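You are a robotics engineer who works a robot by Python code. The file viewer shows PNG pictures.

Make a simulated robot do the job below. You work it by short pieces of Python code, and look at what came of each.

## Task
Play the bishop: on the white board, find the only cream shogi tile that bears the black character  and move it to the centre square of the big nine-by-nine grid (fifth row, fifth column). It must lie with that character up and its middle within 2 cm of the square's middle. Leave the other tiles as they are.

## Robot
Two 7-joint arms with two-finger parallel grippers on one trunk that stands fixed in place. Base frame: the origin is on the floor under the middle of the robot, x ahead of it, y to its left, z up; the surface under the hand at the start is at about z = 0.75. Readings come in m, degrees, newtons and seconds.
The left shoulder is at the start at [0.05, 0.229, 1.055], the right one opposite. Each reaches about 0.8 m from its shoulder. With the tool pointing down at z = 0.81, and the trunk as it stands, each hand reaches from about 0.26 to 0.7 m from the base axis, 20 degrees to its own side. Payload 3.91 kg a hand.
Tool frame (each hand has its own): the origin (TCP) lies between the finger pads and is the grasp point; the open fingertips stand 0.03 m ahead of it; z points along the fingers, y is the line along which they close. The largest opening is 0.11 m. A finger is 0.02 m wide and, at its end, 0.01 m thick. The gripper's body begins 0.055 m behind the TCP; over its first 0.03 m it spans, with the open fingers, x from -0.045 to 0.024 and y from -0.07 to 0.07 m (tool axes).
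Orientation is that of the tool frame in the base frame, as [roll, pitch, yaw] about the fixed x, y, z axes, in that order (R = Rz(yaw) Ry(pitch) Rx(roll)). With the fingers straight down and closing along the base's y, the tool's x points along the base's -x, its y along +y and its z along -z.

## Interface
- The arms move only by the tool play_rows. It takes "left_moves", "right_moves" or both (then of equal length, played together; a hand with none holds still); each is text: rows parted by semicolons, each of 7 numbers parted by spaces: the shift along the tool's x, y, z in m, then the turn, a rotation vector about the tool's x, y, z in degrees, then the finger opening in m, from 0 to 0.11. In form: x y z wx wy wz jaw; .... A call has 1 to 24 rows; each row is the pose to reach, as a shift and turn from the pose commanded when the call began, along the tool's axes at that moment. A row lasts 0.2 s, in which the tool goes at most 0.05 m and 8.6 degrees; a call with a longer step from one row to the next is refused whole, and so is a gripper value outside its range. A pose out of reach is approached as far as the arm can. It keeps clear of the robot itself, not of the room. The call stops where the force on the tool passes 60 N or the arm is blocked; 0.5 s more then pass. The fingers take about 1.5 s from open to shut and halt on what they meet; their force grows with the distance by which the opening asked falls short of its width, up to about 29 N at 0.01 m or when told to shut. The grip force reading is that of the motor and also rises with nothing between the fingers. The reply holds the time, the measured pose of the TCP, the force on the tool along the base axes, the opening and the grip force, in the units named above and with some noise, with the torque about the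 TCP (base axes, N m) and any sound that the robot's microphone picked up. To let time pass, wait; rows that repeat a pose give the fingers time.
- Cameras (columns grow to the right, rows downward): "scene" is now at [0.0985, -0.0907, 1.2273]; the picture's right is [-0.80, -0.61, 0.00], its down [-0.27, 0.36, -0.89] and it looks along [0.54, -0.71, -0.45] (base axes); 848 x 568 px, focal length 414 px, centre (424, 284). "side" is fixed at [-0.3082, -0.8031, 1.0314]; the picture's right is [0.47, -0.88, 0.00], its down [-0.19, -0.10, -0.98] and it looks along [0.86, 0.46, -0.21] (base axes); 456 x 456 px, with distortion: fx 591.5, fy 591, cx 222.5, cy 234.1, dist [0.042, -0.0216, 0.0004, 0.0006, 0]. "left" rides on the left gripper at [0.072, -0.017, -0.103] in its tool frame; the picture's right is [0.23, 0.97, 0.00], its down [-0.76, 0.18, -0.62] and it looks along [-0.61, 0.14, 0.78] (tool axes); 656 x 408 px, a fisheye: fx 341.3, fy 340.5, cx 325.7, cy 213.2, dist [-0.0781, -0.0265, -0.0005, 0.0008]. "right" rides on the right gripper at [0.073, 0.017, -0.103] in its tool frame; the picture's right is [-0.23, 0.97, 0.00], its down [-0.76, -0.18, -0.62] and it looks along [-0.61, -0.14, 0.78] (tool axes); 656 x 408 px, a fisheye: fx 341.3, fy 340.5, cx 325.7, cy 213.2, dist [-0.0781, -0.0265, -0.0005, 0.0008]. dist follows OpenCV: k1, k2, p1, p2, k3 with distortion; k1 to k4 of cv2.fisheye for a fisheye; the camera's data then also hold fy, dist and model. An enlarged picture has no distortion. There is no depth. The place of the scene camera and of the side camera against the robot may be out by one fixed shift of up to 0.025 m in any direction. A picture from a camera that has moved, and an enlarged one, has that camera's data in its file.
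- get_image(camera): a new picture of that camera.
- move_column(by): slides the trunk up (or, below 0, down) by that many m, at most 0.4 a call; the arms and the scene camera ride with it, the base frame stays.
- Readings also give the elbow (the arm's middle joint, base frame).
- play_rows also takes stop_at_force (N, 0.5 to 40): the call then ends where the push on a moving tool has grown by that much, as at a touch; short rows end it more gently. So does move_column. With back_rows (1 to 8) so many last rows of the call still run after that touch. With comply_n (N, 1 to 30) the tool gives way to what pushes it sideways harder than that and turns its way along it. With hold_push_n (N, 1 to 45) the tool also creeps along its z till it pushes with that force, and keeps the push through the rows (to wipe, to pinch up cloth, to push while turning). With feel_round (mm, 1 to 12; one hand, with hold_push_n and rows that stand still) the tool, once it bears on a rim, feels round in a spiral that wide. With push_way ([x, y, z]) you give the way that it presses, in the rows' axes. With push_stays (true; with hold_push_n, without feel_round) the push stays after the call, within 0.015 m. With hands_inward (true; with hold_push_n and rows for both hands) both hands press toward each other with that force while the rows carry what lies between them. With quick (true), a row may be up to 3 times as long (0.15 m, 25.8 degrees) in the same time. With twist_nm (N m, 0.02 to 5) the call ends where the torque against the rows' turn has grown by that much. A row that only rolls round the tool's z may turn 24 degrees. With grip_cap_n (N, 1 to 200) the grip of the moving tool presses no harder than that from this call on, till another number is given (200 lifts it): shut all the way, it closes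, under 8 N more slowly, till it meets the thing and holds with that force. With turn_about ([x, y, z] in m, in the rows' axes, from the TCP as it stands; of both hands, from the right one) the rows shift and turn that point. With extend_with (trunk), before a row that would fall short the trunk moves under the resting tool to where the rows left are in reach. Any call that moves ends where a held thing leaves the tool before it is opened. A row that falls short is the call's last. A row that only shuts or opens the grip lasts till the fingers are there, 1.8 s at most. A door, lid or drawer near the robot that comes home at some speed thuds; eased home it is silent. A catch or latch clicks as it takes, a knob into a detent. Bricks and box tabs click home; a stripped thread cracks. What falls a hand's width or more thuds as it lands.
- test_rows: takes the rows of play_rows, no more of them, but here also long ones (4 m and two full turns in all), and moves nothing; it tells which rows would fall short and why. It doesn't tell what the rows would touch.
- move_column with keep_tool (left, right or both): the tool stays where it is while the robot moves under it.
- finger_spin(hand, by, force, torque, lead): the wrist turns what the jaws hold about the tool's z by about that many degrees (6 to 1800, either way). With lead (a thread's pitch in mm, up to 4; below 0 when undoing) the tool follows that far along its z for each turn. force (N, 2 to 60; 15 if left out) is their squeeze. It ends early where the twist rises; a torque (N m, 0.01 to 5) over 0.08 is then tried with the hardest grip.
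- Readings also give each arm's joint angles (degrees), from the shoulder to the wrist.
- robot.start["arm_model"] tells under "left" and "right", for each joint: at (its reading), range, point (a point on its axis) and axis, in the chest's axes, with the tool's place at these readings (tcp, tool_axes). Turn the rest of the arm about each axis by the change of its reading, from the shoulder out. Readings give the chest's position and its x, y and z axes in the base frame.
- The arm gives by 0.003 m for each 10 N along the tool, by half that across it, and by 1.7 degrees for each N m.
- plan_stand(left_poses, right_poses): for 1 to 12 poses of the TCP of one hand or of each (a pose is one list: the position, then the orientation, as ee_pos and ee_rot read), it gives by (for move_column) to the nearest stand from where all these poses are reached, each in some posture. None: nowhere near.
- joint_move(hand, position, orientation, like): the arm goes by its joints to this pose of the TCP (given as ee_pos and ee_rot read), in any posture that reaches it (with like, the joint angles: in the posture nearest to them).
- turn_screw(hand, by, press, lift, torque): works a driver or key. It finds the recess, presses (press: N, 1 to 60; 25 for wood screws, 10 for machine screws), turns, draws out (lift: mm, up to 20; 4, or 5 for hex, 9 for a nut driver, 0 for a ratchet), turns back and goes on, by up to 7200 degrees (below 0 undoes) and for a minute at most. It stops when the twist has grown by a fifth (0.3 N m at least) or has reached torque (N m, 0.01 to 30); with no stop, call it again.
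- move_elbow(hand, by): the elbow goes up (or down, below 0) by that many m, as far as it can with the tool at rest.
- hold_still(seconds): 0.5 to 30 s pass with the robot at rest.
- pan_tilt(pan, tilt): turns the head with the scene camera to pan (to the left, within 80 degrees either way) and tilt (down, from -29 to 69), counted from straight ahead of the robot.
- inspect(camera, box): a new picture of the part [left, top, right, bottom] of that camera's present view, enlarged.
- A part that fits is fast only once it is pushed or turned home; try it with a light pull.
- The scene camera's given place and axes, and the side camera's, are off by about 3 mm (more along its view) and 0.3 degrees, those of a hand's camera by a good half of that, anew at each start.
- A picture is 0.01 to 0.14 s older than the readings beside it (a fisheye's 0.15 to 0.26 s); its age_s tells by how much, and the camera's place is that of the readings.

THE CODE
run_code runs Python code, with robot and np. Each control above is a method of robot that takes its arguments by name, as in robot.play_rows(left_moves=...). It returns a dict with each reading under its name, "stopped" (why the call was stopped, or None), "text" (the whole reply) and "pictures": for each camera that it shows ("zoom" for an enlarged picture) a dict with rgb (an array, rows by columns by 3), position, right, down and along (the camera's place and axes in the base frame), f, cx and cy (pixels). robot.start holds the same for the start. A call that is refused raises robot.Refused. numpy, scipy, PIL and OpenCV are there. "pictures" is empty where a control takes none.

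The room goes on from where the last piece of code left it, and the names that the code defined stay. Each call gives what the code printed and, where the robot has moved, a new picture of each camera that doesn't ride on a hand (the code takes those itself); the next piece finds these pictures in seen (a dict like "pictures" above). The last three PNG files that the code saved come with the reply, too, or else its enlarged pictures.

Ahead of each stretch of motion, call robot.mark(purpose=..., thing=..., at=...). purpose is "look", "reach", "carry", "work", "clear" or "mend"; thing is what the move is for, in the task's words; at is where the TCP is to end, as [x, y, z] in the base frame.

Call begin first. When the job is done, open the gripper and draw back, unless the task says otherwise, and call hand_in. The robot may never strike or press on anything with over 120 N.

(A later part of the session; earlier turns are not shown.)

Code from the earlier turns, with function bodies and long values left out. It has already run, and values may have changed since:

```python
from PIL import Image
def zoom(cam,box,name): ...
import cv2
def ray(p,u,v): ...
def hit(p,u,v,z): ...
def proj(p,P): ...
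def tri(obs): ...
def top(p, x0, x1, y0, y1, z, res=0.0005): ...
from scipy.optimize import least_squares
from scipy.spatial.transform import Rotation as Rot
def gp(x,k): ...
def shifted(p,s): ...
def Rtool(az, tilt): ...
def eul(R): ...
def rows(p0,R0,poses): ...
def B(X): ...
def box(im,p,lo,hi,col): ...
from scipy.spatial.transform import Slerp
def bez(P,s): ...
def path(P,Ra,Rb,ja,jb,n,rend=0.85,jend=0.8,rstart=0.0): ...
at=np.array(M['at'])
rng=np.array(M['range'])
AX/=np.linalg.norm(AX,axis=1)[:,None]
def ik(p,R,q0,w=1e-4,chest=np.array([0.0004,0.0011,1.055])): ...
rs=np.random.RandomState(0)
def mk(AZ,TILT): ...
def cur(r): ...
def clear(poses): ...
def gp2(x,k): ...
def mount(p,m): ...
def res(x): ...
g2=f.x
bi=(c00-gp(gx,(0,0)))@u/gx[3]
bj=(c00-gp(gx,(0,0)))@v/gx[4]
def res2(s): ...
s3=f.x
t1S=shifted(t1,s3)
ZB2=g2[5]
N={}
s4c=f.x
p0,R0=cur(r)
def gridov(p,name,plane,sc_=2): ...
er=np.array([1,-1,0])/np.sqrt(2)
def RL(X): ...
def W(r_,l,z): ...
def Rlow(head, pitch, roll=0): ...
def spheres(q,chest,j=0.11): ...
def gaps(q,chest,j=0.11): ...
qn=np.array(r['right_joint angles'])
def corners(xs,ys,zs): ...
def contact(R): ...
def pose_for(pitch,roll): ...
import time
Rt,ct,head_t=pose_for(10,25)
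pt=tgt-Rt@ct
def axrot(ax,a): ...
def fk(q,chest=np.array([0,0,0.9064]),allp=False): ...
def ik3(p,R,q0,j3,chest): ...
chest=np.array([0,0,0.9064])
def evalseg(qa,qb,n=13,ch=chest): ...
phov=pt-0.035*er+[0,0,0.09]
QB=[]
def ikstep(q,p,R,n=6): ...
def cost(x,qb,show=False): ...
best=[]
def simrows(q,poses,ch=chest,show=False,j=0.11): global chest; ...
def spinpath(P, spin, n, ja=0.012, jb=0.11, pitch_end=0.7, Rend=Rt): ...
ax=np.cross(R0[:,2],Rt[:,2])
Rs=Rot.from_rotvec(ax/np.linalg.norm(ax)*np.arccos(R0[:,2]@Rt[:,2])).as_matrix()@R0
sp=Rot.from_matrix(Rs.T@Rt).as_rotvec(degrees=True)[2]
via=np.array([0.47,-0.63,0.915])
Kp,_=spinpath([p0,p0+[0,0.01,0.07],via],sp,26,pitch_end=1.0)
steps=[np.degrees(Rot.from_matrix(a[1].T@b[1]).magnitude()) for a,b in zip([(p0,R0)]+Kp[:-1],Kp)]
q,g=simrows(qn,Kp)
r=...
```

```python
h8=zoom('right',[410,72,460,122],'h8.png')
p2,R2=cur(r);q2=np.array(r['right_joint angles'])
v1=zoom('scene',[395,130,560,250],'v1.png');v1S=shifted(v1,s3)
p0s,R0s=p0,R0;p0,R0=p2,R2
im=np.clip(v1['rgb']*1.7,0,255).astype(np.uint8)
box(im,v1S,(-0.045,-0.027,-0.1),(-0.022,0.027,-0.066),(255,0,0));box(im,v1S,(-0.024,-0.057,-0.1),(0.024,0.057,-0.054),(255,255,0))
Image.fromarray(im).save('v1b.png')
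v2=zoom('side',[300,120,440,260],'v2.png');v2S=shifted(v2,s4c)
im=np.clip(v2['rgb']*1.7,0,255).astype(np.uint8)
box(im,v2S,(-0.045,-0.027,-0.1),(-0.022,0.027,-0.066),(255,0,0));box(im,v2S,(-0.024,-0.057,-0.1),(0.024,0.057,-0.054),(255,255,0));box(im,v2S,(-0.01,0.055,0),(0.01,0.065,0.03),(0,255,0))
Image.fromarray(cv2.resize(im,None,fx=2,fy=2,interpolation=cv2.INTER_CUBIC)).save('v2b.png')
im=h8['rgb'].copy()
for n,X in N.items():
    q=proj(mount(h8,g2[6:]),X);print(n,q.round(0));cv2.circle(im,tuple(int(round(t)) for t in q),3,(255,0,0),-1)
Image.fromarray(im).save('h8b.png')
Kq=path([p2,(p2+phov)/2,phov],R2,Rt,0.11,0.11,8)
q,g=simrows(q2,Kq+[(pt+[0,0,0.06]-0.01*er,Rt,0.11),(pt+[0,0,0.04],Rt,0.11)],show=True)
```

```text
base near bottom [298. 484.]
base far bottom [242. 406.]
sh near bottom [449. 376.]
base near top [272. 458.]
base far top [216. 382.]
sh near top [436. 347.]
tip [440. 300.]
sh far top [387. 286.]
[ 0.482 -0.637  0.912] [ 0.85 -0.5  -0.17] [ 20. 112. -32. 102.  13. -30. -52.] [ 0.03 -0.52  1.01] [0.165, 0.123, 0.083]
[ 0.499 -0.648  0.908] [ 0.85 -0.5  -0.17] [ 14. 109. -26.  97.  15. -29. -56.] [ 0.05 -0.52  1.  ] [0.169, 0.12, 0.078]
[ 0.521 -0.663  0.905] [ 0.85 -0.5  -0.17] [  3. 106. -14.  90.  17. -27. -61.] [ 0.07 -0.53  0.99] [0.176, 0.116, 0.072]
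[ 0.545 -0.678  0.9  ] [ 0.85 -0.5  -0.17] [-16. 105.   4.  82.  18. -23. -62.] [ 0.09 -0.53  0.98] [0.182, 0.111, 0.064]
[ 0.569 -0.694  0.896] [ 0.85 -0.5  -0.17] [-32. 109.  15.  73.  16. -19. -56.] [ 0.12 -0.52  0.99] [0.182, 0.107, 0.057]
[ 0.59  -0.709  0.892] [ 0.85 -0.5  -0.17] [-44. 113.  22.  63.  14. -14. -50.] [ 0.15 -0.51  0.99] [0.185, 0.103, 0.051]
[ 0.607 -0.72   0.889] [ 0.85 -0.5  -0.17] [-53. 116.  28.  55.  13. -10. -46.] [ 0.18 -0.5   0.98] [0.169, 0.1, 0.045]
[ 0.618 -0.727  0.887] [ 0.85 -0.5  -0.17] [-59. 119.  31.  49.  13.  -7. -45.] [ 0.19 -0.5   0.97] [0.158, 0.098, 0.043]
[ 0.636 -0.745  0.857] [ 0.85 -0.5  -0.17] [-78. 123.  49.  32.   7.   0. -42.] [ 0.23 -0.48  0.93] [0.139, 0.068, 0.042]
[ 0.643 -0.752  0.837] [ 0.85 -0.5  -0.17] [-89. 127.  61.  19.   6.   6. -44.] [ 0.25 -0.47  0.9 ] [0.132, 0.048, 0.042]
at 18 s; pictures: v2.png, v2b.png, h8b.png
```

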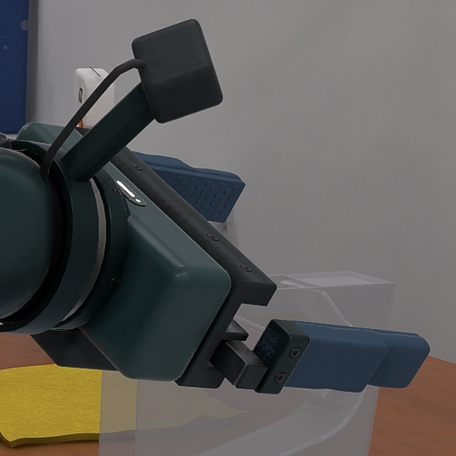

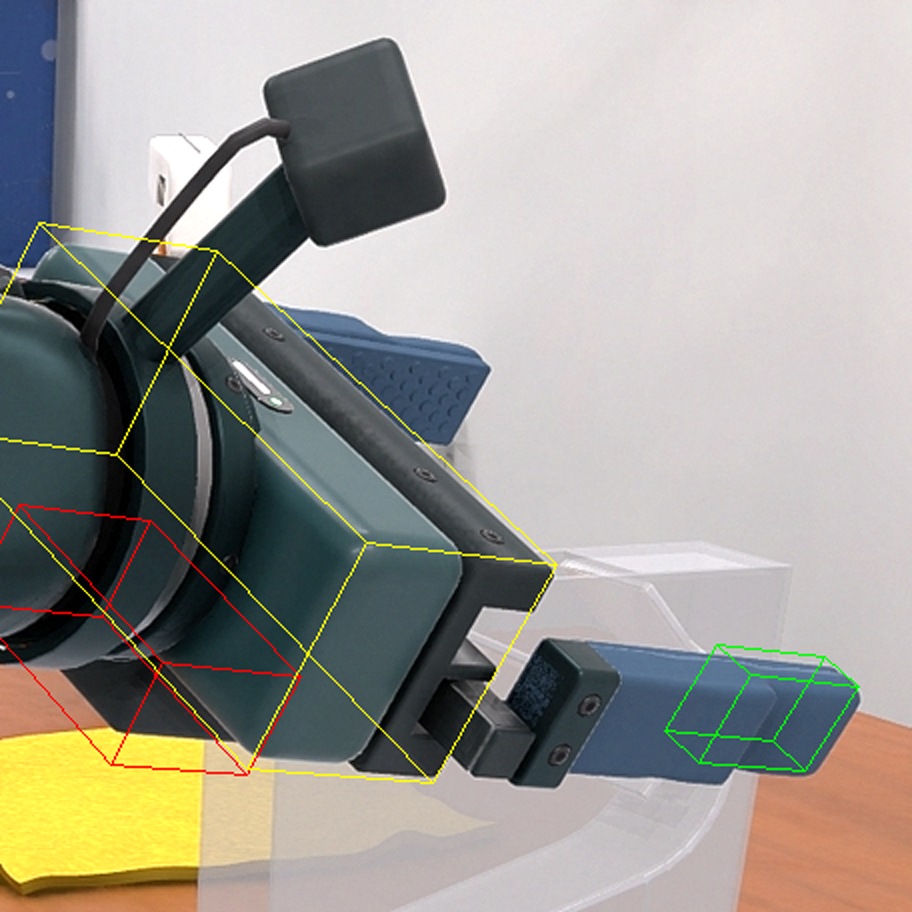

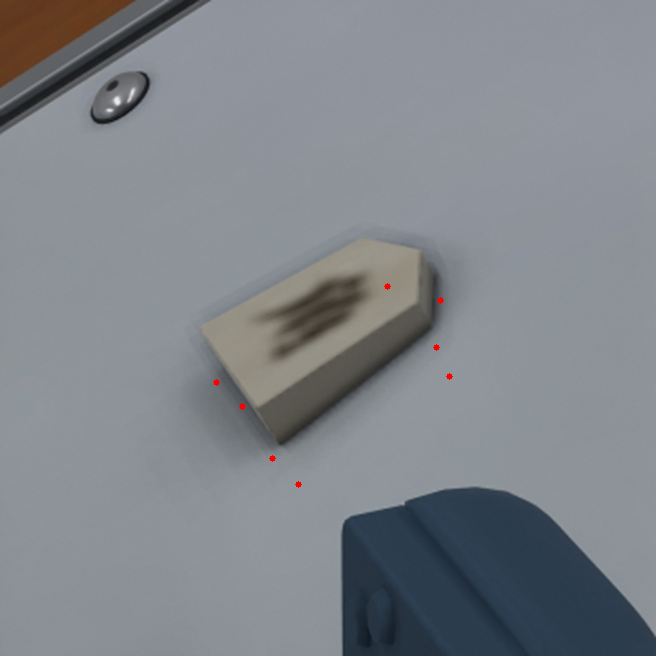

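```python
h8M=mount(h8,g2[6:])
for n,a,z in [('base near bottom',(280,443),0),('sh near bottom',(433,327),0),('base near top',(258,408),0.009),('base far top',(201,330),0.009),('sh near top',(418,300),0.005),('tip',(420,250),0.0047),('sh far top',(366,238),0.005)]:
    print(n,RL(hit(h8M,*a,ZB2+z)),RL(hit(h8,*a,ZB2+z)),RL(N[n]))
h9=zoom('right',[340,10,656,326],'h9.png')
t4=zoom('scene',[380,210,560,330],'t4.png')
im=h9['rgb'].copy();h9M=mount(h9,g2[6:])
for i in range(10):
    for j in range(10):
        q=proj(h9M,gp2(g2,(bi+i,bj+j)));cv2.circle(im,tuple(int(round(t)) for t in q),1,(255,0,0),-1)
Image.fromarray(cv2.resize(im,None,fx=1.6,fy=1.6,interpolation=cv2.INTER_CUBIC)).save('h9b.png')
im=t4['rgb'].copy();t4S=shifted(t4,s3)
for i in range(10):
    for j in range(10):
        q=proj(t4S,gp2(g2,(bi+i,bj+j)));cv2.circle(im,tuple(int(round(t)) for t in q),1,(255,0,0),-1)
for i in range(6):
    for j in range(5):
        q=proj(t4S,gp2(g2,(i,j)));cv2.circle(im,tuple(int(round(t)) for t in q),1,(255,0,0),-1)
Image.fromarray(cv2.resize(im,None,fx=1.6,fy=1.6,interpolation=cv2.INTER_CUBIC)).save('t4b.png')
```

```text
base near bottom [0.8242 0.0107 0.7486] [0.8242 0.0117 0.7486] [0.8133 0.0091 0.7486]
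sh near bottom [ 0.8331 -0.0133  0.7486] [ 0.833  -0.0122  0.7486] [ 0.8209 -0.0139  0.7486]
base near top [0.8222 0.0105 0.7576] [0.8221 0.0115 0.7576] [0.8099 0.0097 0.7576]
base far top [0.8469 0.0171 0.7576] [0.8467 0.0181 0.7576] [0.8329 0.0159 0.7576]
sh near top [ 0.8338 -0.0131  0.7536] [ 0.8337 -0.012   0.7536] [ 0.8215 -0.014   0.7536]
tip [ 0.8452 -0.0148  0.7533] [ 0.845  -0.0137  0.7533] [ 0.8316 -0.0159  0.7533]
sh far top [ 0.8541 -0.008   0.7536] [ 0.8539 -0.0069  0.7536] [ 0.8405 -0.0093  0.7536]
at 18 s; pictures: t4.png, h9b.png, t4b.png
```

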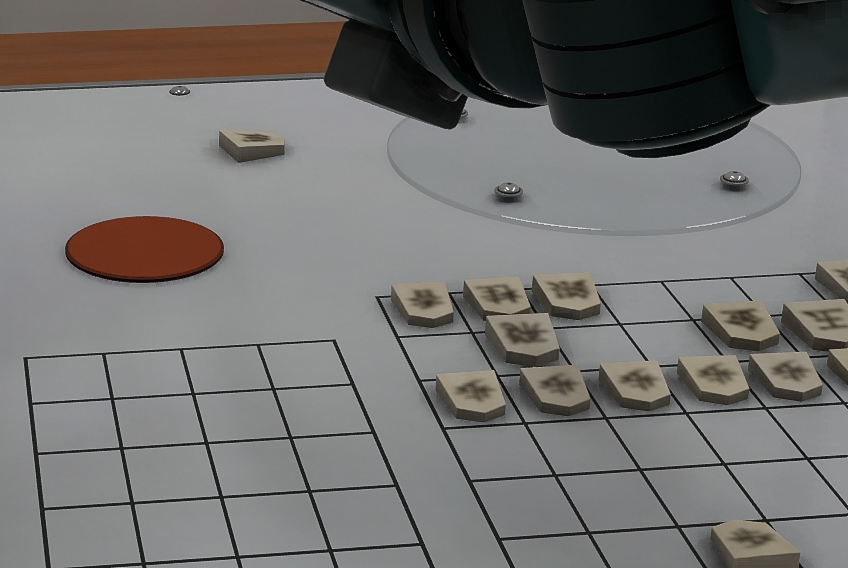

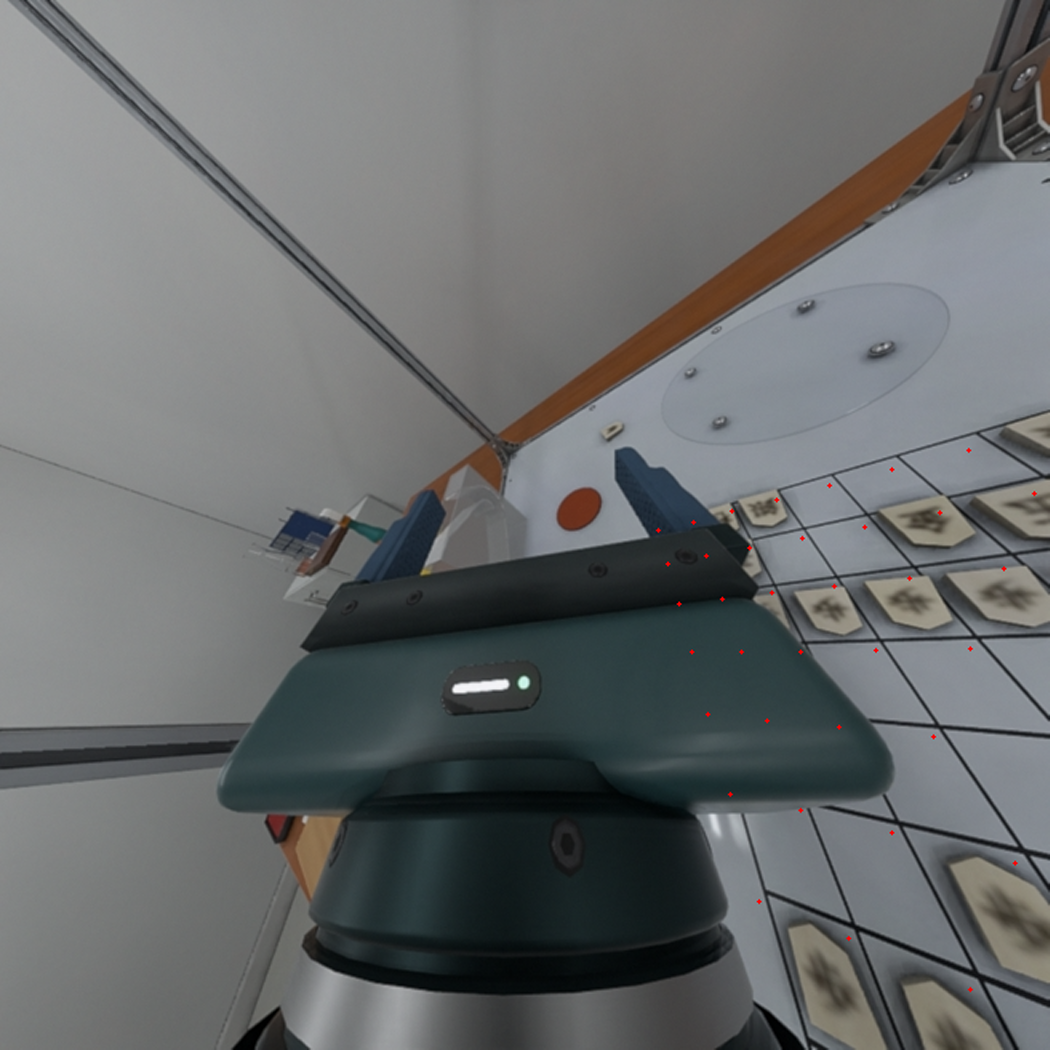

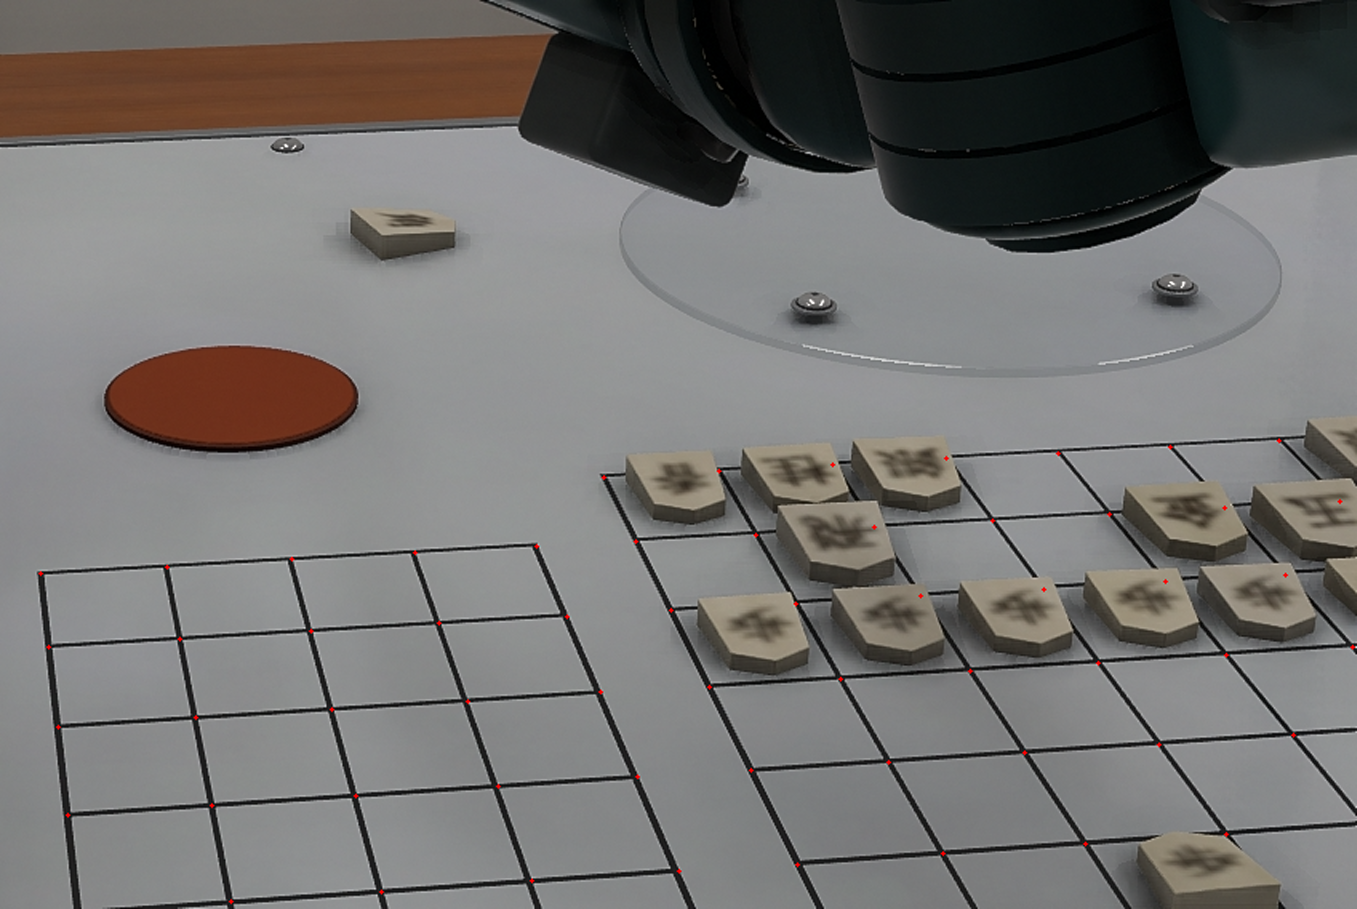

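```python
ob={(bi+9,bj+4):(835/1.6,474/1.6),(bi+9,bj+5):(899/1.6,456/1.6),(bi+9,bj+6):(977/1.6,434/1.6),(bi+8,bj+3):(809/1.6,526/1.6),(bi+5,bj+3):(943/1.6,724/1.6),(bi+4,bj+2):(901/1.6,822/1.6),(bi+3,bj):(768/1.6,893/1.6),(bi+3,bj+1):(858/1.6,929/1.6),(bi+6,bj+3):(886/1.6,639/1.6)}
f=least_squares(lambda s:np.r_[np.concatenate([proj(shifted(h9,s),gp2(g2,k))-ob[k] for k in ob]),s[3:]/0.01],np.zeros(6));print(f.x.round(4),np.abs(f.fun).max())
for n,a,z in [('base near bottom',(280,443),0),('sh near bottom',(433,327),0)]:print(n,RL(hit(shifted(h8,f.x),*a,ZB2+z)))
for qb in QB:
    L,dev,sink,g,P=evalseg(q2,qb,21);print(qb.round(0),round(L,3),round(dev,3),round(sink,3),g);print(P[::4].round(3))
```

```text
[-0.0004  0.0058 -0.0038  0.0041  0.005  -0.0017] 1.4253728959913587
base near bottom [0.8107 0.0133 0.7486]
sh near bottom [ 0.8192 -0.0101  0.7486]
[ 116.   65. -135.   49.   33.   -9.  -74.] 0.429 0.164 0.145 [ 0.158 -0.061  0.034]
[[ 0.471 -0.63   0.913]
 [ 0.454 -0.702  0.841]
 [ 0.474 -0.722  0.771]
 [ 0.524 -0.717  0.742]
 [ 0.58  -0.714  0.777]
 [ 0.618 -0.727  0.887]]
[ 106.   67. -115.   49.   44.  -12.  -96.] 0.367 0.135 0.107 [ 0.158 -0.021  0.039]
[[ 0.471 -0.63   0.913]
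 [ 0.457 -0.702  0.86 ]
 [ 0.474 -0.73   0.806]
 [ 0.519 -0.733  0.78 ]
 [ 0.574 -0.727  0.803]
 [ 0.618 -0.727  0.887]]
[  95.   69.  -95.   49.   47.  -15. -110.] 0.316 0.111 0.073 [0.158 0.017 0.043]
[[ 0.471 -0.63   0.913]
 [ 0.462 -0.699  0.878]
 [ 0.478 -0.733  0.837]
 [ 0.517 -0.742  0.815]
 [ 0.569 -0.736  0.828]
 [ 0.618 -0.727  0.887]]
at 18 s; pictures: none, as the robot has not moved
```

```python
ch=np.array([0,0,0.9073])
for back in (0.035,0.07,0.11):
  for zz in (0.887,0.92):
    for j3 in (-100,-85,-70):
        pg_=pt-back*er;pg_[2]=zz
        qb,e=ik3(pg_,Rt,np.array([95,69,j3,55,45,-15,-105.]),j3,ch)
        L,dev,sink,g,P=evalseg(q2,qb,15,ch);print(back,zz,qb.round(0),round(e,3),'L',round(L,3),'dev',round(dev,3),'sink',round(sink,3),g,fk(qb,ch,True)[2][3].round(2))
```

```text
0.035 0.887 [  97.   68. -100.   49.   47.  -14. -107.] 0.0 L 0.327 dev 0.116 sink 0.081 [0.158 0.008 0.043] [ 0.18 -0.51  0.92]
0.035 0.887 [  89.   69.  -85.   49.   48.  -17. -115.] 0.0 L 0.293 dev 0.1 sink 0.056 [0.158 0.035 0.043] [ 0.18 -0.51  0.91]
0.035 0.887 [  81.   68.  -70.   49.   47.  -19. -122.] 0.0 L 0.265 dev 0.085 sink 0.033 [0.158 0.06  0.043] [ 0.18 -0.51  0.89]
0.035 0.92 [ 102.   68. -100.   48.   56.  -17. -118.] 0.0 L 0.337 dev 0.122 sink 0.095 [0.158 0.021 0.053] [ 0.18 -0.51  0.93]
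0.035 0.92 [  94.   68.  -85.   48.   55.  -20. -124.] 0.0 L 0.301 dev 0.105 sink 0.068 [0.158 0.049 0.06 ] [ 0.18 -0.51  0.92]
0.035 0.92 [  85.   67.  -70.   48.   52.  -23. -129.] 0.0 L 0.272 dev 0.09 sink 0.044 [0.158 0.076 0.066] [ 0.19 -0.51  0.9 ]
0.07 0.887 [  99.   76. -100.   64.   31.  -21.  -92.] 0.0 L 0.263 dev 0.093 sink 0.055 [0.163 0.035 0.042] [ 0.14 -0.53  0.92]
0.07 0.887 [ 88.  76. -85.  64.  33. -23. -98.] 0.0 L 0.236 dev 0.081 sink 0.037 [0.163 0.056 0.042] [ 0.14 -0.53  0.91]
0.07 0.887 [  77.   76.  -70.   64.   34.  -24. -104.] 0.0 L 0.212 dev 0.068 sink 0.021 [0.163 0.074 0.042] [ 0.14 -0.52  0.89]
0.07 0.92 [ 104.   76. -100.   64.   40.  -24. -103.] 0.0 L 0.27 dev 0.097 sink 0.067 [0.163 0.049 0.058] [ 0.14 -0.52  0.93]
0.07 0.92 [  93.   76.  -85.   64.   41.  -25. -108.] 0.0 L 0.241 dev 0.084 sink 0.048 [0.163 0.071 0.064] [ 0.15 -0.52  0.91]
0.07 0.92 [  82.   75.  -70.   64.   40.  -27. -113.] 0.0 L 0.217 dev 0.072 sink 0.03 [0.163 0.083 0.066] [ 0.15 -0.52  0.9 ]
0.11 0.887 [ 101.   83. -100.   79.   25.  -28.  -86.] 0.0 L 0.21 dev 0.077 sink 0.037 [0.163 0.055 0.042] [ 0.11 -0.53  0.91]
0.11 0.887 [ 88.  83. -85.  79.  25. -29. -90.] 0.0 L 0.185 dev 0.066 sink 0.024 [0.163 0.07  0.042] [ 0.11 -0.53  0.91]
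0.11 0.887 [ 75.  83. -70.  79.  26. -29. -93.] 0.0 L 0.162 dev 0.053 sink 0.012 [0.163 0.083 0.042] [ 0.11 -0.53  0.9 ]
0.11 0.92 [ 106.   83. -100.   78.   33.  -30.  -96.] 0.0 L 0.214 dev 0.078 sink 0.048 [0.163 0.07  0.062] [ 0.11 -0.53  0.92]
0.11 0.92 [ 93.  83. -85.  78.  33. -31. -99.] 0.0 L 0.189 dev 0.067 sink 0.033 [0.163 0.087 0.066] [ 0.11 -0.53  0.91]
0.11 0.92 [  80.   82.  -70.   78.   33.  -32. -102.] 0.0 L 0.165 dev 0.056 sink 0.02 [0.163 0.09  0.066] [ 0.11 -0.53  0.9 ]
at 18 s; pictures: none, as the robot has not moved
```

```python
pg_=pt-0.11*er;pg_[2]=0.895
qb,e=ik3(pg_,Rt,np.array([90,83,-90,79,26,-29,-92.]),-90,ch)
print(qb.round(1),evalseg(q2,qb,21,ch)[:4])
phov=pt-0.008*er+[0,0,0.04+0.022]
Kq=path([pg_,phov+[-0.02,0.02,0.02],phov],Rt,Rt,0.11,0.11,6)
q,g=simrows(qb,Kq,ch,show=True)
q,g=simrows(q,[(pt+[0,0,0.01]-0.003*er,Rt,0.11),(pt,Rt,0.11)],ch-[0,0,0.04],show=True)
r=robot.joint_move(hand='right',position=[float(x) for x in pg_],orientation=[float(x) for x in eul(Rt)],like=[float(x) for x in qb]);print(r['text'])
```

```text
[ 93.3  83.1 -90.   78.5  27.2 -29.1 -91. ] (np.float64(0.1936666465265962), np.float64(0.069922959086876), np.float64(0.03164098679867611), array([0.163, 0.069, 0.047]))
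[ 0.573 -0.682  0.892] [ 0.85 -0.5  -0.17] [ 93.  81. -90.  75.  28. -27. -92.] [ 0.12 -0.53  0.91] [0.169, 0.097, 0.046]
[ 0.586 -0.695  0.888] [ 0.85 -0.5  -0.17] [ 93.  78. -91.  68.  30. -24. -94.] [ 0.13 -0.53  0.91] [0.174, 0.097, 0.043]
[ 0.602 -0.711  0.881] [ 0.85 -0.5  -0.17] [ 93.  74. -92.  59.  34. -19. -97.] [ 0.16 -0.52  0.91] [0.176, 0.092, 0.039]
[ 0.618 -0.727  0.873] [ 0.85 -0.5  -0.17] [  93.   69.  -96.   49.   42.  -14. -103.] [ 0.18 -0.51  0.91] [0.158, 0.084, 0.036]
[ 0.63  -0.739  0.865] [ 0.85 -0.5  -0.17] [  96.   63. -105.   38.   59.   -8. -113.] [ 0.21 -0.5   0.92] [0.145, 0.076, 0.04]
[ 0.637 -0.746  0.859] [ 0.85 -0.5  -0.17] [  97.   59. -115.   30.  101.   -4. -148.] [ 0.23 -0.48  0.92] [0.139, 0.07, 0.045]
[ 0.64  -0.749  0.807] [ 0.85 -0.5  -0.17] [  87.   56.  -93.   24.  110.   -7. -172.] [ 0.24 -0.48  0.86] [0.134, 0.018, 0.042]
[ 0.643 -0.752  0.797] [ 0.85 -0.5  -0.17] [  83.   54.  -79.   18.  116.   -9. -188.] [ 0.25 -0.47  0.85] [0.132, 0.008, 0.042]
clock: 20.6
left_ee_pos: [0.4814, -0.0193, 0.8945]
left_ee_rot: [-180.0, -0.1, 180.0]
left_contact_force: [1.0, 0.0, 0.2]
left_moment: [0.04, 0.03, -0.02]
left_finger_gap: 0.1102
left_gripper_force: 0.0
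left_joint angles: [100.4, 4.4, -72.9, 69.7, -86.1, 110.3, -112.5]
left_elbow: [0.3525, 0.2362, 0.9812]
right_ee_pos: [0.5655, -0.6738, 0.8955]
right_ee_rot: [-112.6, -63.2, -100.0]
right_contact_force: [0.4, 0.1, -0.8]
right_moment: [-0.04, -0.03, -0.06]
right_finger_gap: 0.11
right_gripper_force: 0.0
right_joint angles: [70.9, 82.7, -66.2, 78.6, 25.6, -29.2, -92.6]
right_elbow: [0.1049, -0.5323, 0.9044]
trunk travel left (down, up): [-0.14, 0.363]
chest position: [0.001, 0.0002, 0.9188]
chest axes: [[1.0, 0.0, -0.001], [0.0, 1.0, 0.0006], [0.001, -0.0006, 1.0]]
head pan, tilt: [-52.7, 26.6]
at 21 s; pictures: scene, side
```

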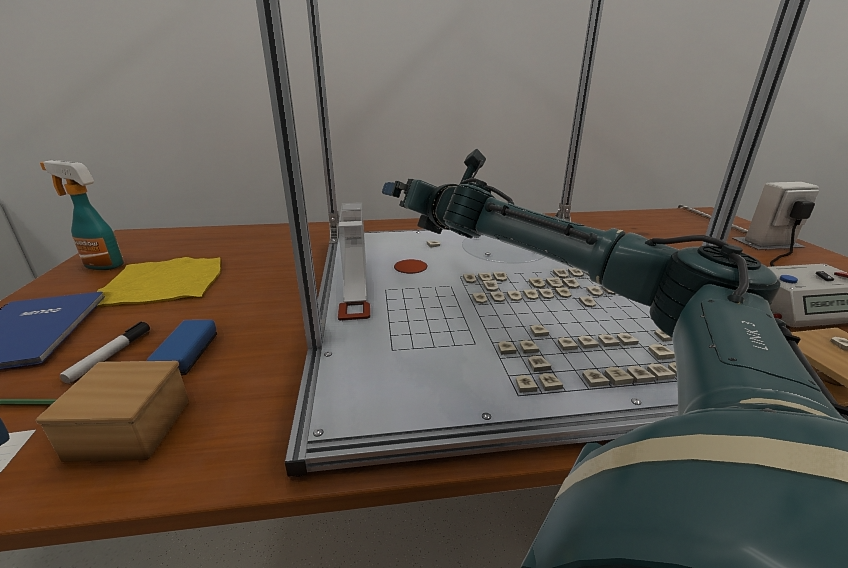

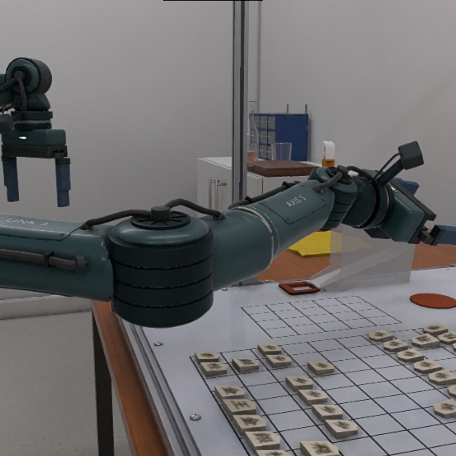

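```python
p3,R3=cur(r);q3=np.array(r['right_joint angles']);ch=np.array([0.001,0,0.9188])
DZ=0.05
phov=pt-0.010*er+[0,0,DZ+0.02]
for j3,w in ((-135,(35,-3,-70)),(-125,(50,-3,-90)),(-110,(-60,5,20)),(-90,(-80,8,20)),(-70,(-100,10,30))):
    qb,e=ik3(phov,Rt,np.array([95,58,j3,30,*w],float),j3,ch)
    L,dev,sink,g,P=evalseg(q3,qb,21,ch);print(qb.round(0),round(e,3),'L',round(L,3),'dev',round(dev,3),'sink',round(sink,3),g,fk(qb,ch,True)[2][3].round(2))
    q,g=simrows(qb,[(pt+[0,0,0.01]-0.005*er,Rt,0.11),(pt,Rt,0.11)],ch-[0,0,DZ],show=True)
Kq=path([p3,phov+[-0.02,0.02,0.02],phov],R3,Rt,0.11,0.11,6)
for ex in (0,0.002,0.004,0.007):
    print(ex,robot.test_rows(right_moves=rows(p3,R3,Kq+[(pt+[0,0,DZ+0.01]-0.004*er,Rt,0.11),(pt+[0,0,DZ]+ex*er,Rt,0.11)]))['text'])
q,g=simrows(q3,Kq,ch,show=True)
```

```text
[ 103.   57. -135.   32.  102.    1. -134.] 0.0 L 0.254 dev 0.109 sink 0.092 [ 0.139 -0.022  0.   ] [ 0.23 -0.48  0.95]
[ 0.639 -0.748  0.807] [ 0.85 -0.5  -0.17] [  90.   58. -101.   27.  106.   -5. -162.] [ 0.23 -0.48  0.86] [0.135, 0.018, 0.042]
[ 0.643 -0.752  0.797] [ 0.85 -0.5  -0.17] [  82.   54.  -80.   20.  115.   -8. -185.] [ 0.25 -0.47  0.85] [0.132, 0.008, 0.042]
[ 100.   59. -125.   32.   79.   -1. -119.] 0.0 L 0.21 dev 0.084 sink 0.07 [0.139 0.001 0.011] [ 0.23 -0.49  0.94]
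[ 0.639 -0.748  0.807] [ 0.85 -0.5  -0.17] [ 102.   53. -147.   27.   78.    5.  -98.] [ 0.24 -0.47  0.89] [0.135, 0.018, 0.042]
[ 0.643 -0.752  0.797] [ 0.85 -0.5  -0.17] [  97.   49. -157.   20.   75.    9.  -81.] [ 0.26 -0.46  0.88] [0.132, 0.008, 0.042]
[  95.   60. -110.   32.  -99.    4.   49.] 0.0 L 0.135 dev 0.029 sink 0.004 [0.139 0.073 0.013] [ 0.22 -0.49  0.93]
[ 0.639 -0.748  0.807] [ 0.85 -0.5  -0.17] [ 89.  58. -99.  27. -75.   5.  19.] [ 0.23 -0.48  0.86] [0.135, 0.018, 0.042]
[ 0.643 -0.752  0.797] [ 0.85 -0.5  -0.17] [ 82.  54. -79.  20. -66.   8.  -5.] [ 0.25 -0.47  0.85] [0.132, 0.008, 0.042]
[  87.   61.  -90.   32. -105.    8.   41.] 0.0 L 0.149 dev 0.039 sink 0.0 [0.139 0.078 0.026] [ 0.22 -0.49  0.91]
[ 0.639 -0.748  0.807] [ 0.85 -0.5  -0.17] [ 85.  58. -87.  27. -87.   7.  22.] [ 0.23 -0.48  0.85] [0.135, 0.018, 0.042]
[ 0.643 -0.752  0.797] [ 0.85 -0.5  -0.17] [ 81.  54. -73.  20. -73.   9.  -3.] [ 0.25 -0.47  0.84] [0.132, 0.008, 0.042]
[  80.   60.  -70.   32. -111.   12.   34.] 0.0 L 0.182 dev 0.064 sink 0.0 [0.139 0.078 0.035] [ 0.22 -0.49  0.9 ]
[ 0.639 -0.748  0.807] [ 0.85 -0.5  -0.17] [ 80.  57. -69.  27. -99.  10.  21.] [ 0.23 -0.48  0.84] [0.135, 0.018, 0.042]
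[ 0.643 -0.752  0.797] [ 0.85 -0.5  -0.17] [ 78.  53. -62.  20. -84.  11.  -2.] [ 0.25 -0.47  0.84] [0.132, 0.008, 0.042]
0 every row is in reach
0.002 every row is in reach
0.004 every row is in reach
0.007 right hand would fall short: row 8 (row 8: joint 7 at its end (1 is at the shoulder); short by 0.009 m and 0.0 degrees; no clear posture reaches the last pose from here; with extend_with the robot looks for a place from which the rows are in reach)
[ 0.573 -0.682  0.894] [ 0.85 -0.5  -0.17] [ 72.  81. -66.  75.  27. -28. -95.] [ 0.12 -0.53  0.91] [0.17, 0.092, 0.046]
[ 0.586 -0.695  0.891] [ 0.85 -0.5  -0.17] [  73.   78.  -67.   69.   30.  -25. -100.] [ 0.13 -0.53  0.9 ] [0.174, 0.088, 0.045]
[ 0.602 -0.71   0.887] [ 0.85 -0.5  -0.17] [  75.   73.  -68.   60.   35.  -21. -107.] [ 0.16 -0.52  0.9 ] [0.176, 0.085, 0.042]
[ 0.617 -0.726  0.88 ] [ 0.85 -0.5  -0.17] [  78.   69.  -71.   50.   43.  -17. -115.] [ 0.18 -0.51  0.9 ] [0.159, 0.085, 0.039]
[ 0.629 -0.738  0.873] [ 0.85 -0.5  -0.17] [  82.   64.  -76.   40.   55.  -13. -127.] [ 0.2 -0.5  0.9] [0.146, 0.084, 0.041]
[ 0.636 -0.745  0.867] [ 0.85 -0.5  -0.17] [  84.   61.  -81.   32.   72.  -10. -142.] [ 0.22 -0.49  0.9 ] [0.139, 0.078, 0.044]
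at 21 s; pictures: scene, side
```

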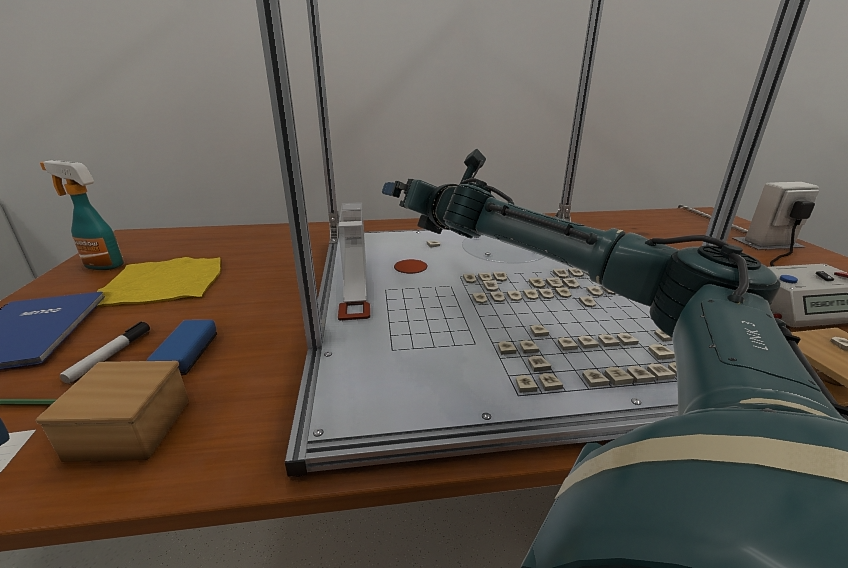

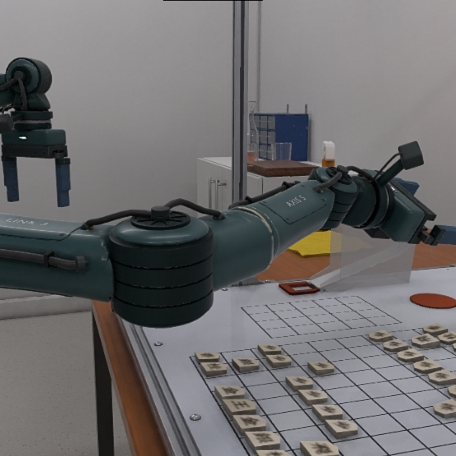

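```python
phov=pt-0.010*er+[0,0,DZ+0.03]
ok=True
for j3 in(-100,-70,-85):
    qb,e=ik3(phov,Rt,np.array([87,61,j3,32,-105,8,41.]),j3,ch)
    L,dev,sink,g,P=evalseg(q3,qb,31,ch);print(qb.round(0),round(e,3),round(dev,3),round(sink,3),g);ok&=g.min()>0.018
if ok:
    r=robot.joint_move(hand='right',position=[float(x) for x in phov],orientation=[float(x) for x in eul(Rt)],like=[float(x) for x in qb])
    print(r['stopped'],r['right_ee_pos'],r['right_ee_rot'],r['right_joint angles'],r['right_elbow'],r['chest position'])
    if r['stopped'] is None and r['right_elbow'][2]>0.885 and abs(r['right_ee_pos'][2]-phov[2])<0.005:
        r=robot.move_column(by=-0.05);print(r['text'])
        H=robot.get_image(camera='right')['pictures']['right'];Image.fromarray(H['rgb']).save('h10.png')
        h11=zoom('right',[380,20,540,180],'h11.png')
        t5=zoom('scene',[330,150,560,304],'t5.png')
```

```text
[  93.   61. -100.   33. -100.    7.   43.] 0.0 0.03 0.001 [0.138 0.087 0.026]
[  81.   60.  -70.   33. -111.   13.   34.] 0.0 0.065 0.0 [0.139 0.084 0.041]
[  87.   61.  -85.   33. -106.   10.   38.] 0.0 0.046 0.0 [0.139 0.088 0.035]
None [0.636, -0.7449, 0.8769] [-112.7, -62.9, -100.0] [87.2, 60.4, -86.2, 32.0, -103.8, 9.9, 37.3] [0.2217, -0.4866, 0.9141] [-0.0004, -0.0004, 0.9209]
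clock: 25.4
left_ee_pos: [0.4806, -0.0185, 0.8432]
left_ee_rot: [-180.0, 0.0, 180.0]
left_contact_force: [0.3, -0.7, -0.3]
left_moment: [-0.03, -0.02, 0.01]
left_finger_gap: 0.1102
left_gripper_force: 0.1
left_joint angles: [100.0, 4.6, -73.2, 70.1, -86.2, 109.8, -112.3]
left_elbow: [0.3569, 0.2361, 0.9306]
right_ee_pos: [0.6354, -0.7438, 0.8272]
right_ee_rot: [-112.6, -62.9, -100.1]
right_contact_force: [-0.2, -0.4, -0.2]
right_moment: [0.01, -0.04, -0.01]
right_finger_gap: 0.11
right_gripper_force: 0.1
right_joint angles: [85.5, 60.4, -82.1, 32.0, -105.4, 10.5, 36.3]
right_elbow: [0.2164, -0.4861, 0.8626]
trunk travel left (down, up): [-0.09, 0.413]
chest position: [-0.0001, -0.0003, 0.8722]
chest axes: [[1.0, 0.0, -0.0001], [0.0, 1.0, 0.0001], [0.0001, -0.0001, 1.0]]
head pan, tilt: [-52.7, 26.5]
at 25 s; pictures: scene, side, h10.png, h11.png, t5.png
```

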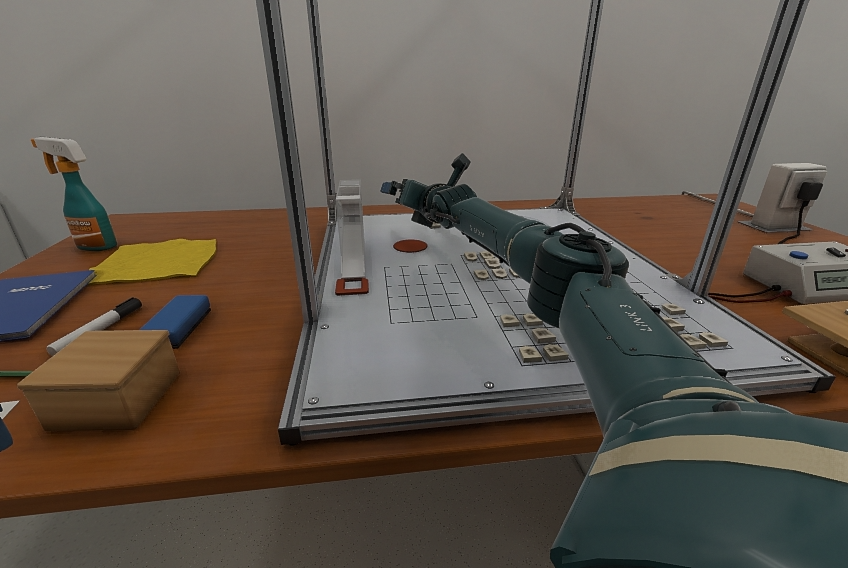

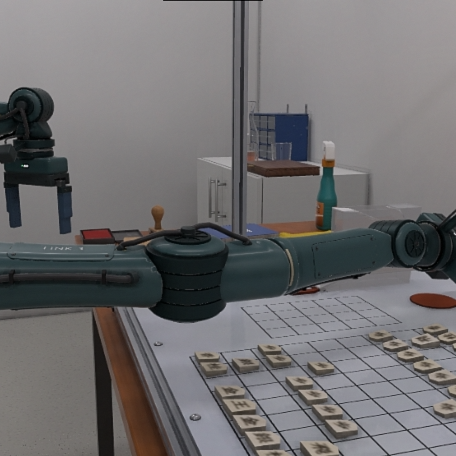

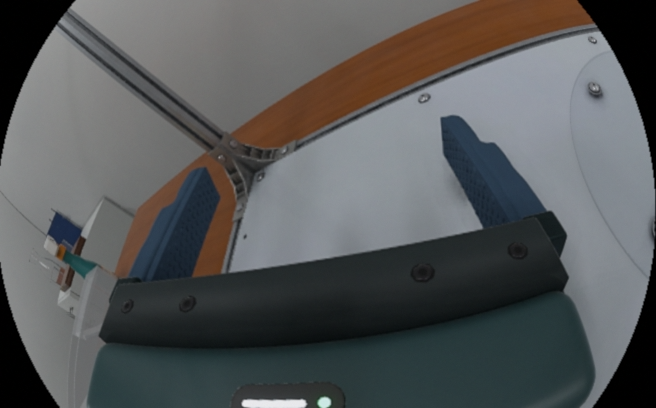

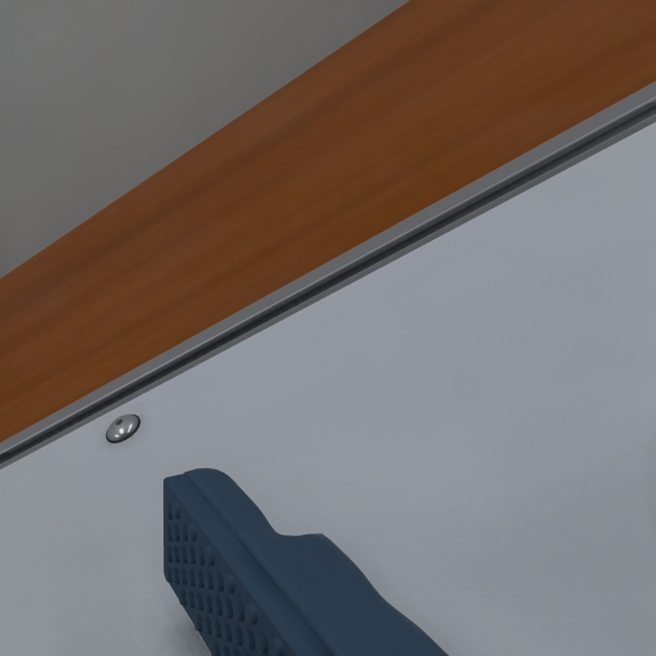

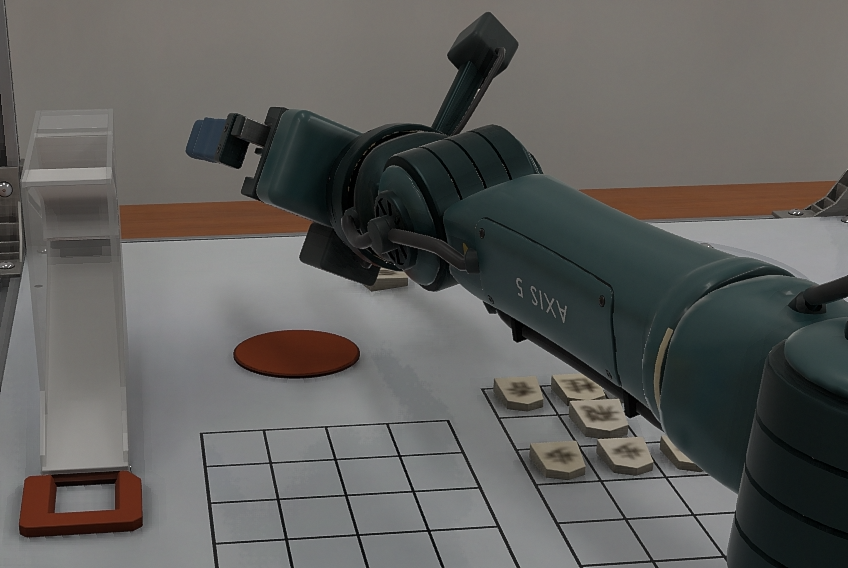

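```python
hs=f.x.copy()  # correction of the hand camera at the earlier pose
h8C=shifted(h8,hs);h9C=shifted(h9,hs)
scr={}
for n,a,b in [('edge1',(h8C,120,99),(t1S,171,95)),('discNL',(h9C,719/1.6,422/1.6),(t4S,509,191)),('discNR',(h9C,880/1.6,348/1.6),(t4S,734,180))]:
    X,e=tri([a,b]);print(n,RL(X),e,RL(hit(*a,ZB2+0.002)),RL(hit(*b,ZB2+0.002)));scr[n]=X
scr['edge1']=(hit(h8C,120,99,ZB2+0.0015)+hit(t1S,171,95,ZB2+0.0015))/2
print('edge1 from here',RL(hit(h11,123,429,ZB2+0.0015)))
for n,a,b in [('discFL',(690/1.6,373/1.6),(595,89)),('edge2',(716/1.6,330/1.6),(592,40))]:
    print(n,RL(hit(h9C,*a,ZB2+0.003)),RL(hit(H,*b,ZB2+0.003)))
p4,R4=cur(r);print('contact pt by readings',RL(p4+R4@ct))
h12=zoom('right',[520,20,656,260],'h12.png')
h13=zoom('right',[400,80,500,180],'h13.png')
im=h13['rgb'].copy()
for n,X in N.items():
    q=proj(h13,X);cv2.circle(im,tuple(int(round(t)) for t in q),3,(255,0,0),-1)
Image.fromarray(np.clip(im*1.5,0,255).astype(np.uint8)).save('h13b.png')
t6=zoom('scene',[405,200,465,240],'t6.png')
```

```text
edge1 [0.907  0.0271 0.7542] [0.0012, 0.0012] [0.9154 0.0293 0.7506] [0.9144 0.0255 0.7506]
discNL [ 0.7497 -0.1034  0.7538] [0.0016, 0.0016] [ 0.7539 -0.1027  0.7506] [ 0.7563 -0.107   0.7506]
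discNR [ 0.7622 -0.2161  0.7483] [0.0003, 0.0003] [ 0.7596 -0.2141  0.7506] [ 0.7567 -0.2141  0.7506]
edge1 from here [0.9187 0.027  0.7501]
discFL [ 0.8617 -0.1041  0.7516] [ 0.8608 -0.1064  0.7516]
edge2 [ 0.9232 -0.1504  0.7516] [ 0.917  -0.1493  0.7516]
contact pt by readings [0.8119 0.0037 0.7869]
at 25 s; pictures: h13.png, h13b.png, t6.png
```

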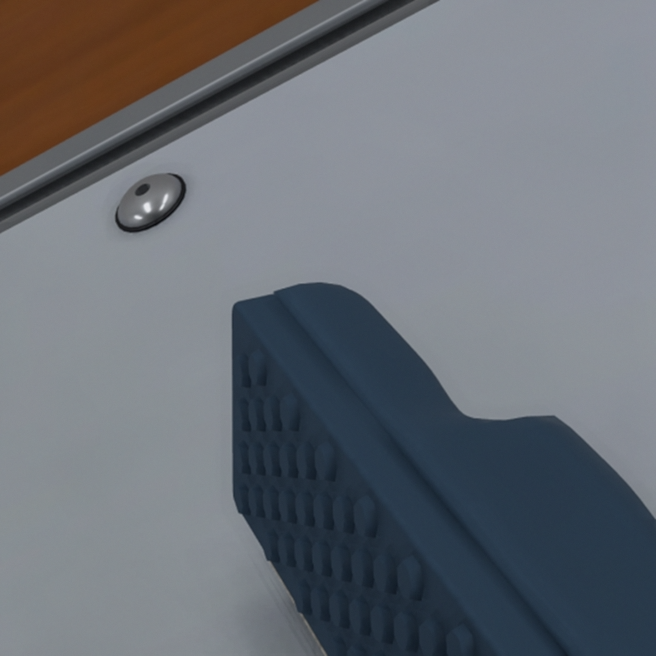

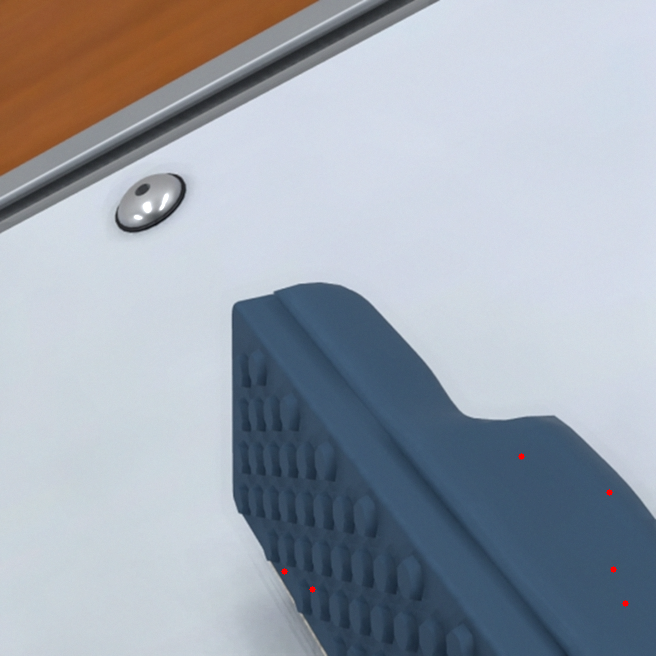

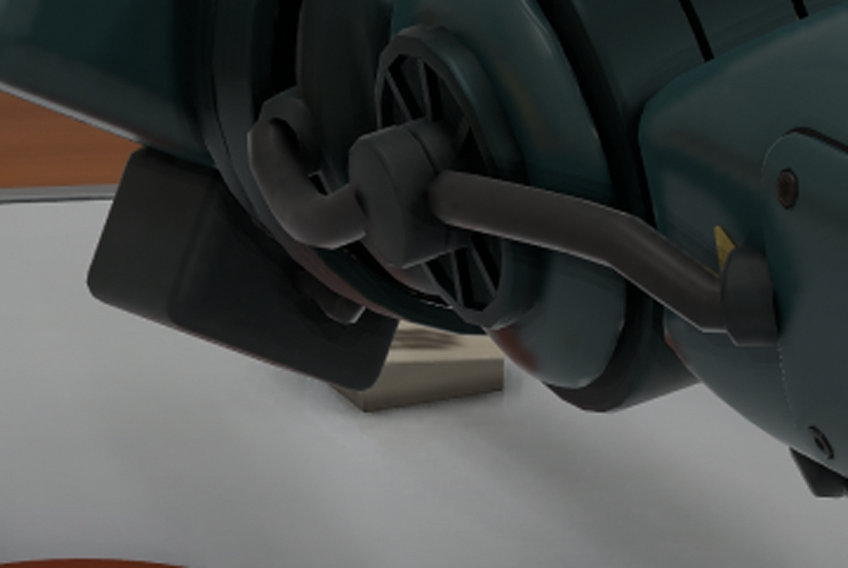

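```python
q4=np.array(r['right_joint angles']);ch=np.array(r['chest position'])
Kd=[(W(rr,0.004,zz)-Rt@ct,Rt,0.11) for rr,zz in ((0.819,0.778),(0.8235,0.768),(0.824,0.762),(0.824,0.757),(0.824,0.752))]
q,g=simrows(q4,Kd,ch,show=True)
t=robot.test_rows(right_moves=rows(p4,R4,Kd))['text'];print(t)
if 'every row' in t:
    r=robot.play_rows(right_moves=rows(p4,R4,Kd),stop_at_force=2.0);print(r['text'])
    p5,R5=cur(r);print('contact pt',RL(p5+R5@ct))
    h14=zoom('right',[400,80,500,180],'h14.png')
    t7=zoom('scene',[380,180,500,260],'t7.png')
```

```text
[ 0.641 -0.748  0.818] [ 0.85 -0.5  -0.17] [ 84.  57. -78.  25. -89.  10.  17.] [ 0.24 -0.48  0.86] [0.134, 0.029, 0.041]
[ 0.644 -0.752  0.808] [ 0.85 -0.5  -0.17] [ 81.  53. -67.  17. -77.  11.  -5.] [ 0.25 -0.46  0.85] [0.131, 0.019, 0.041]
[ 0.644 -0.752  0.802] [ 0.85 -0.5  -0.17] [ 80.  51. -64.  15. -74.  11. -11.] [ 0.26 -0.46  0.85] [0.13, 0.013, 0.041]
[ 0.644 -0.752  0.797] [ 0.85 -0.5  -0.17] [ 80.  51. -61.  14. -72.  11. -15.] [ 0.26 -0.46  0.84] [0.13, 0.008, 0.041]
[ 0.644 -0.752  0.792] [ 0.85 -0.5  -0.17] [ 79.  50. -59.  13. -70.  11. -19.] [ 0.26 -0.46  0.84] [0.13, 0.003, 0.041]
every row is in reach
clock: 27.6
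left_ee_pos: [0.4805, -0.0183, 0.8427]
left_ee_rot: [-180.0, 0.0, 180.0]
left_contact_force: [-0.2, 0.5, -0.4]
left_moment: [0.01, -0.02, 0.0]
left_finger_gap: 0.1102
left_gripper_force: 0.0
left_joint angles: [100.0, 4.6, -73.3, 70.2, -86.2, 109.8, -112.3]
left_elbow: [0.3569, 0.2361, 0.9306]
right_ee_pos: [0.6435, -0.7518, 0.7962]
right_ee_rot: [-112.6, -63.8, -100.2]
right_contact_force: [-0.3, 0.0, 0.8]
right_moment: [-0.03, 0.0, 0.03]
right_finger_gap: 0.11
right_gripper_force: 0.0
right_joint angles: [79.6, 50.3, -58.7, 13.6, -73.4, 11.4, -16.9]
right_elbow: [0.2608, -0.4545, 0.844]
right joints allow a turn about the tool's z of: [210.0, -160.0]
trunk travel left (down, up): [-0.092, 0.411]
chest position: [-0.0003, -0.0003, 0.872]
chest axes: [[1.0, 0.0, 0.0001], [0.0, 1.0, 0.0], [-0.0001, 0.0, 1.0]]
head pan, tilt: [-52.7, 26.5]
stopped in row 5 (right hand): the force on the tool changed by as much as was asked; the commanded pose now lies on the row's line, as far along as the tool got
contact pt [0.8236 0.0032 0.7568]
at 28 s; pictures: scene, side, h14.png, t7.png
```

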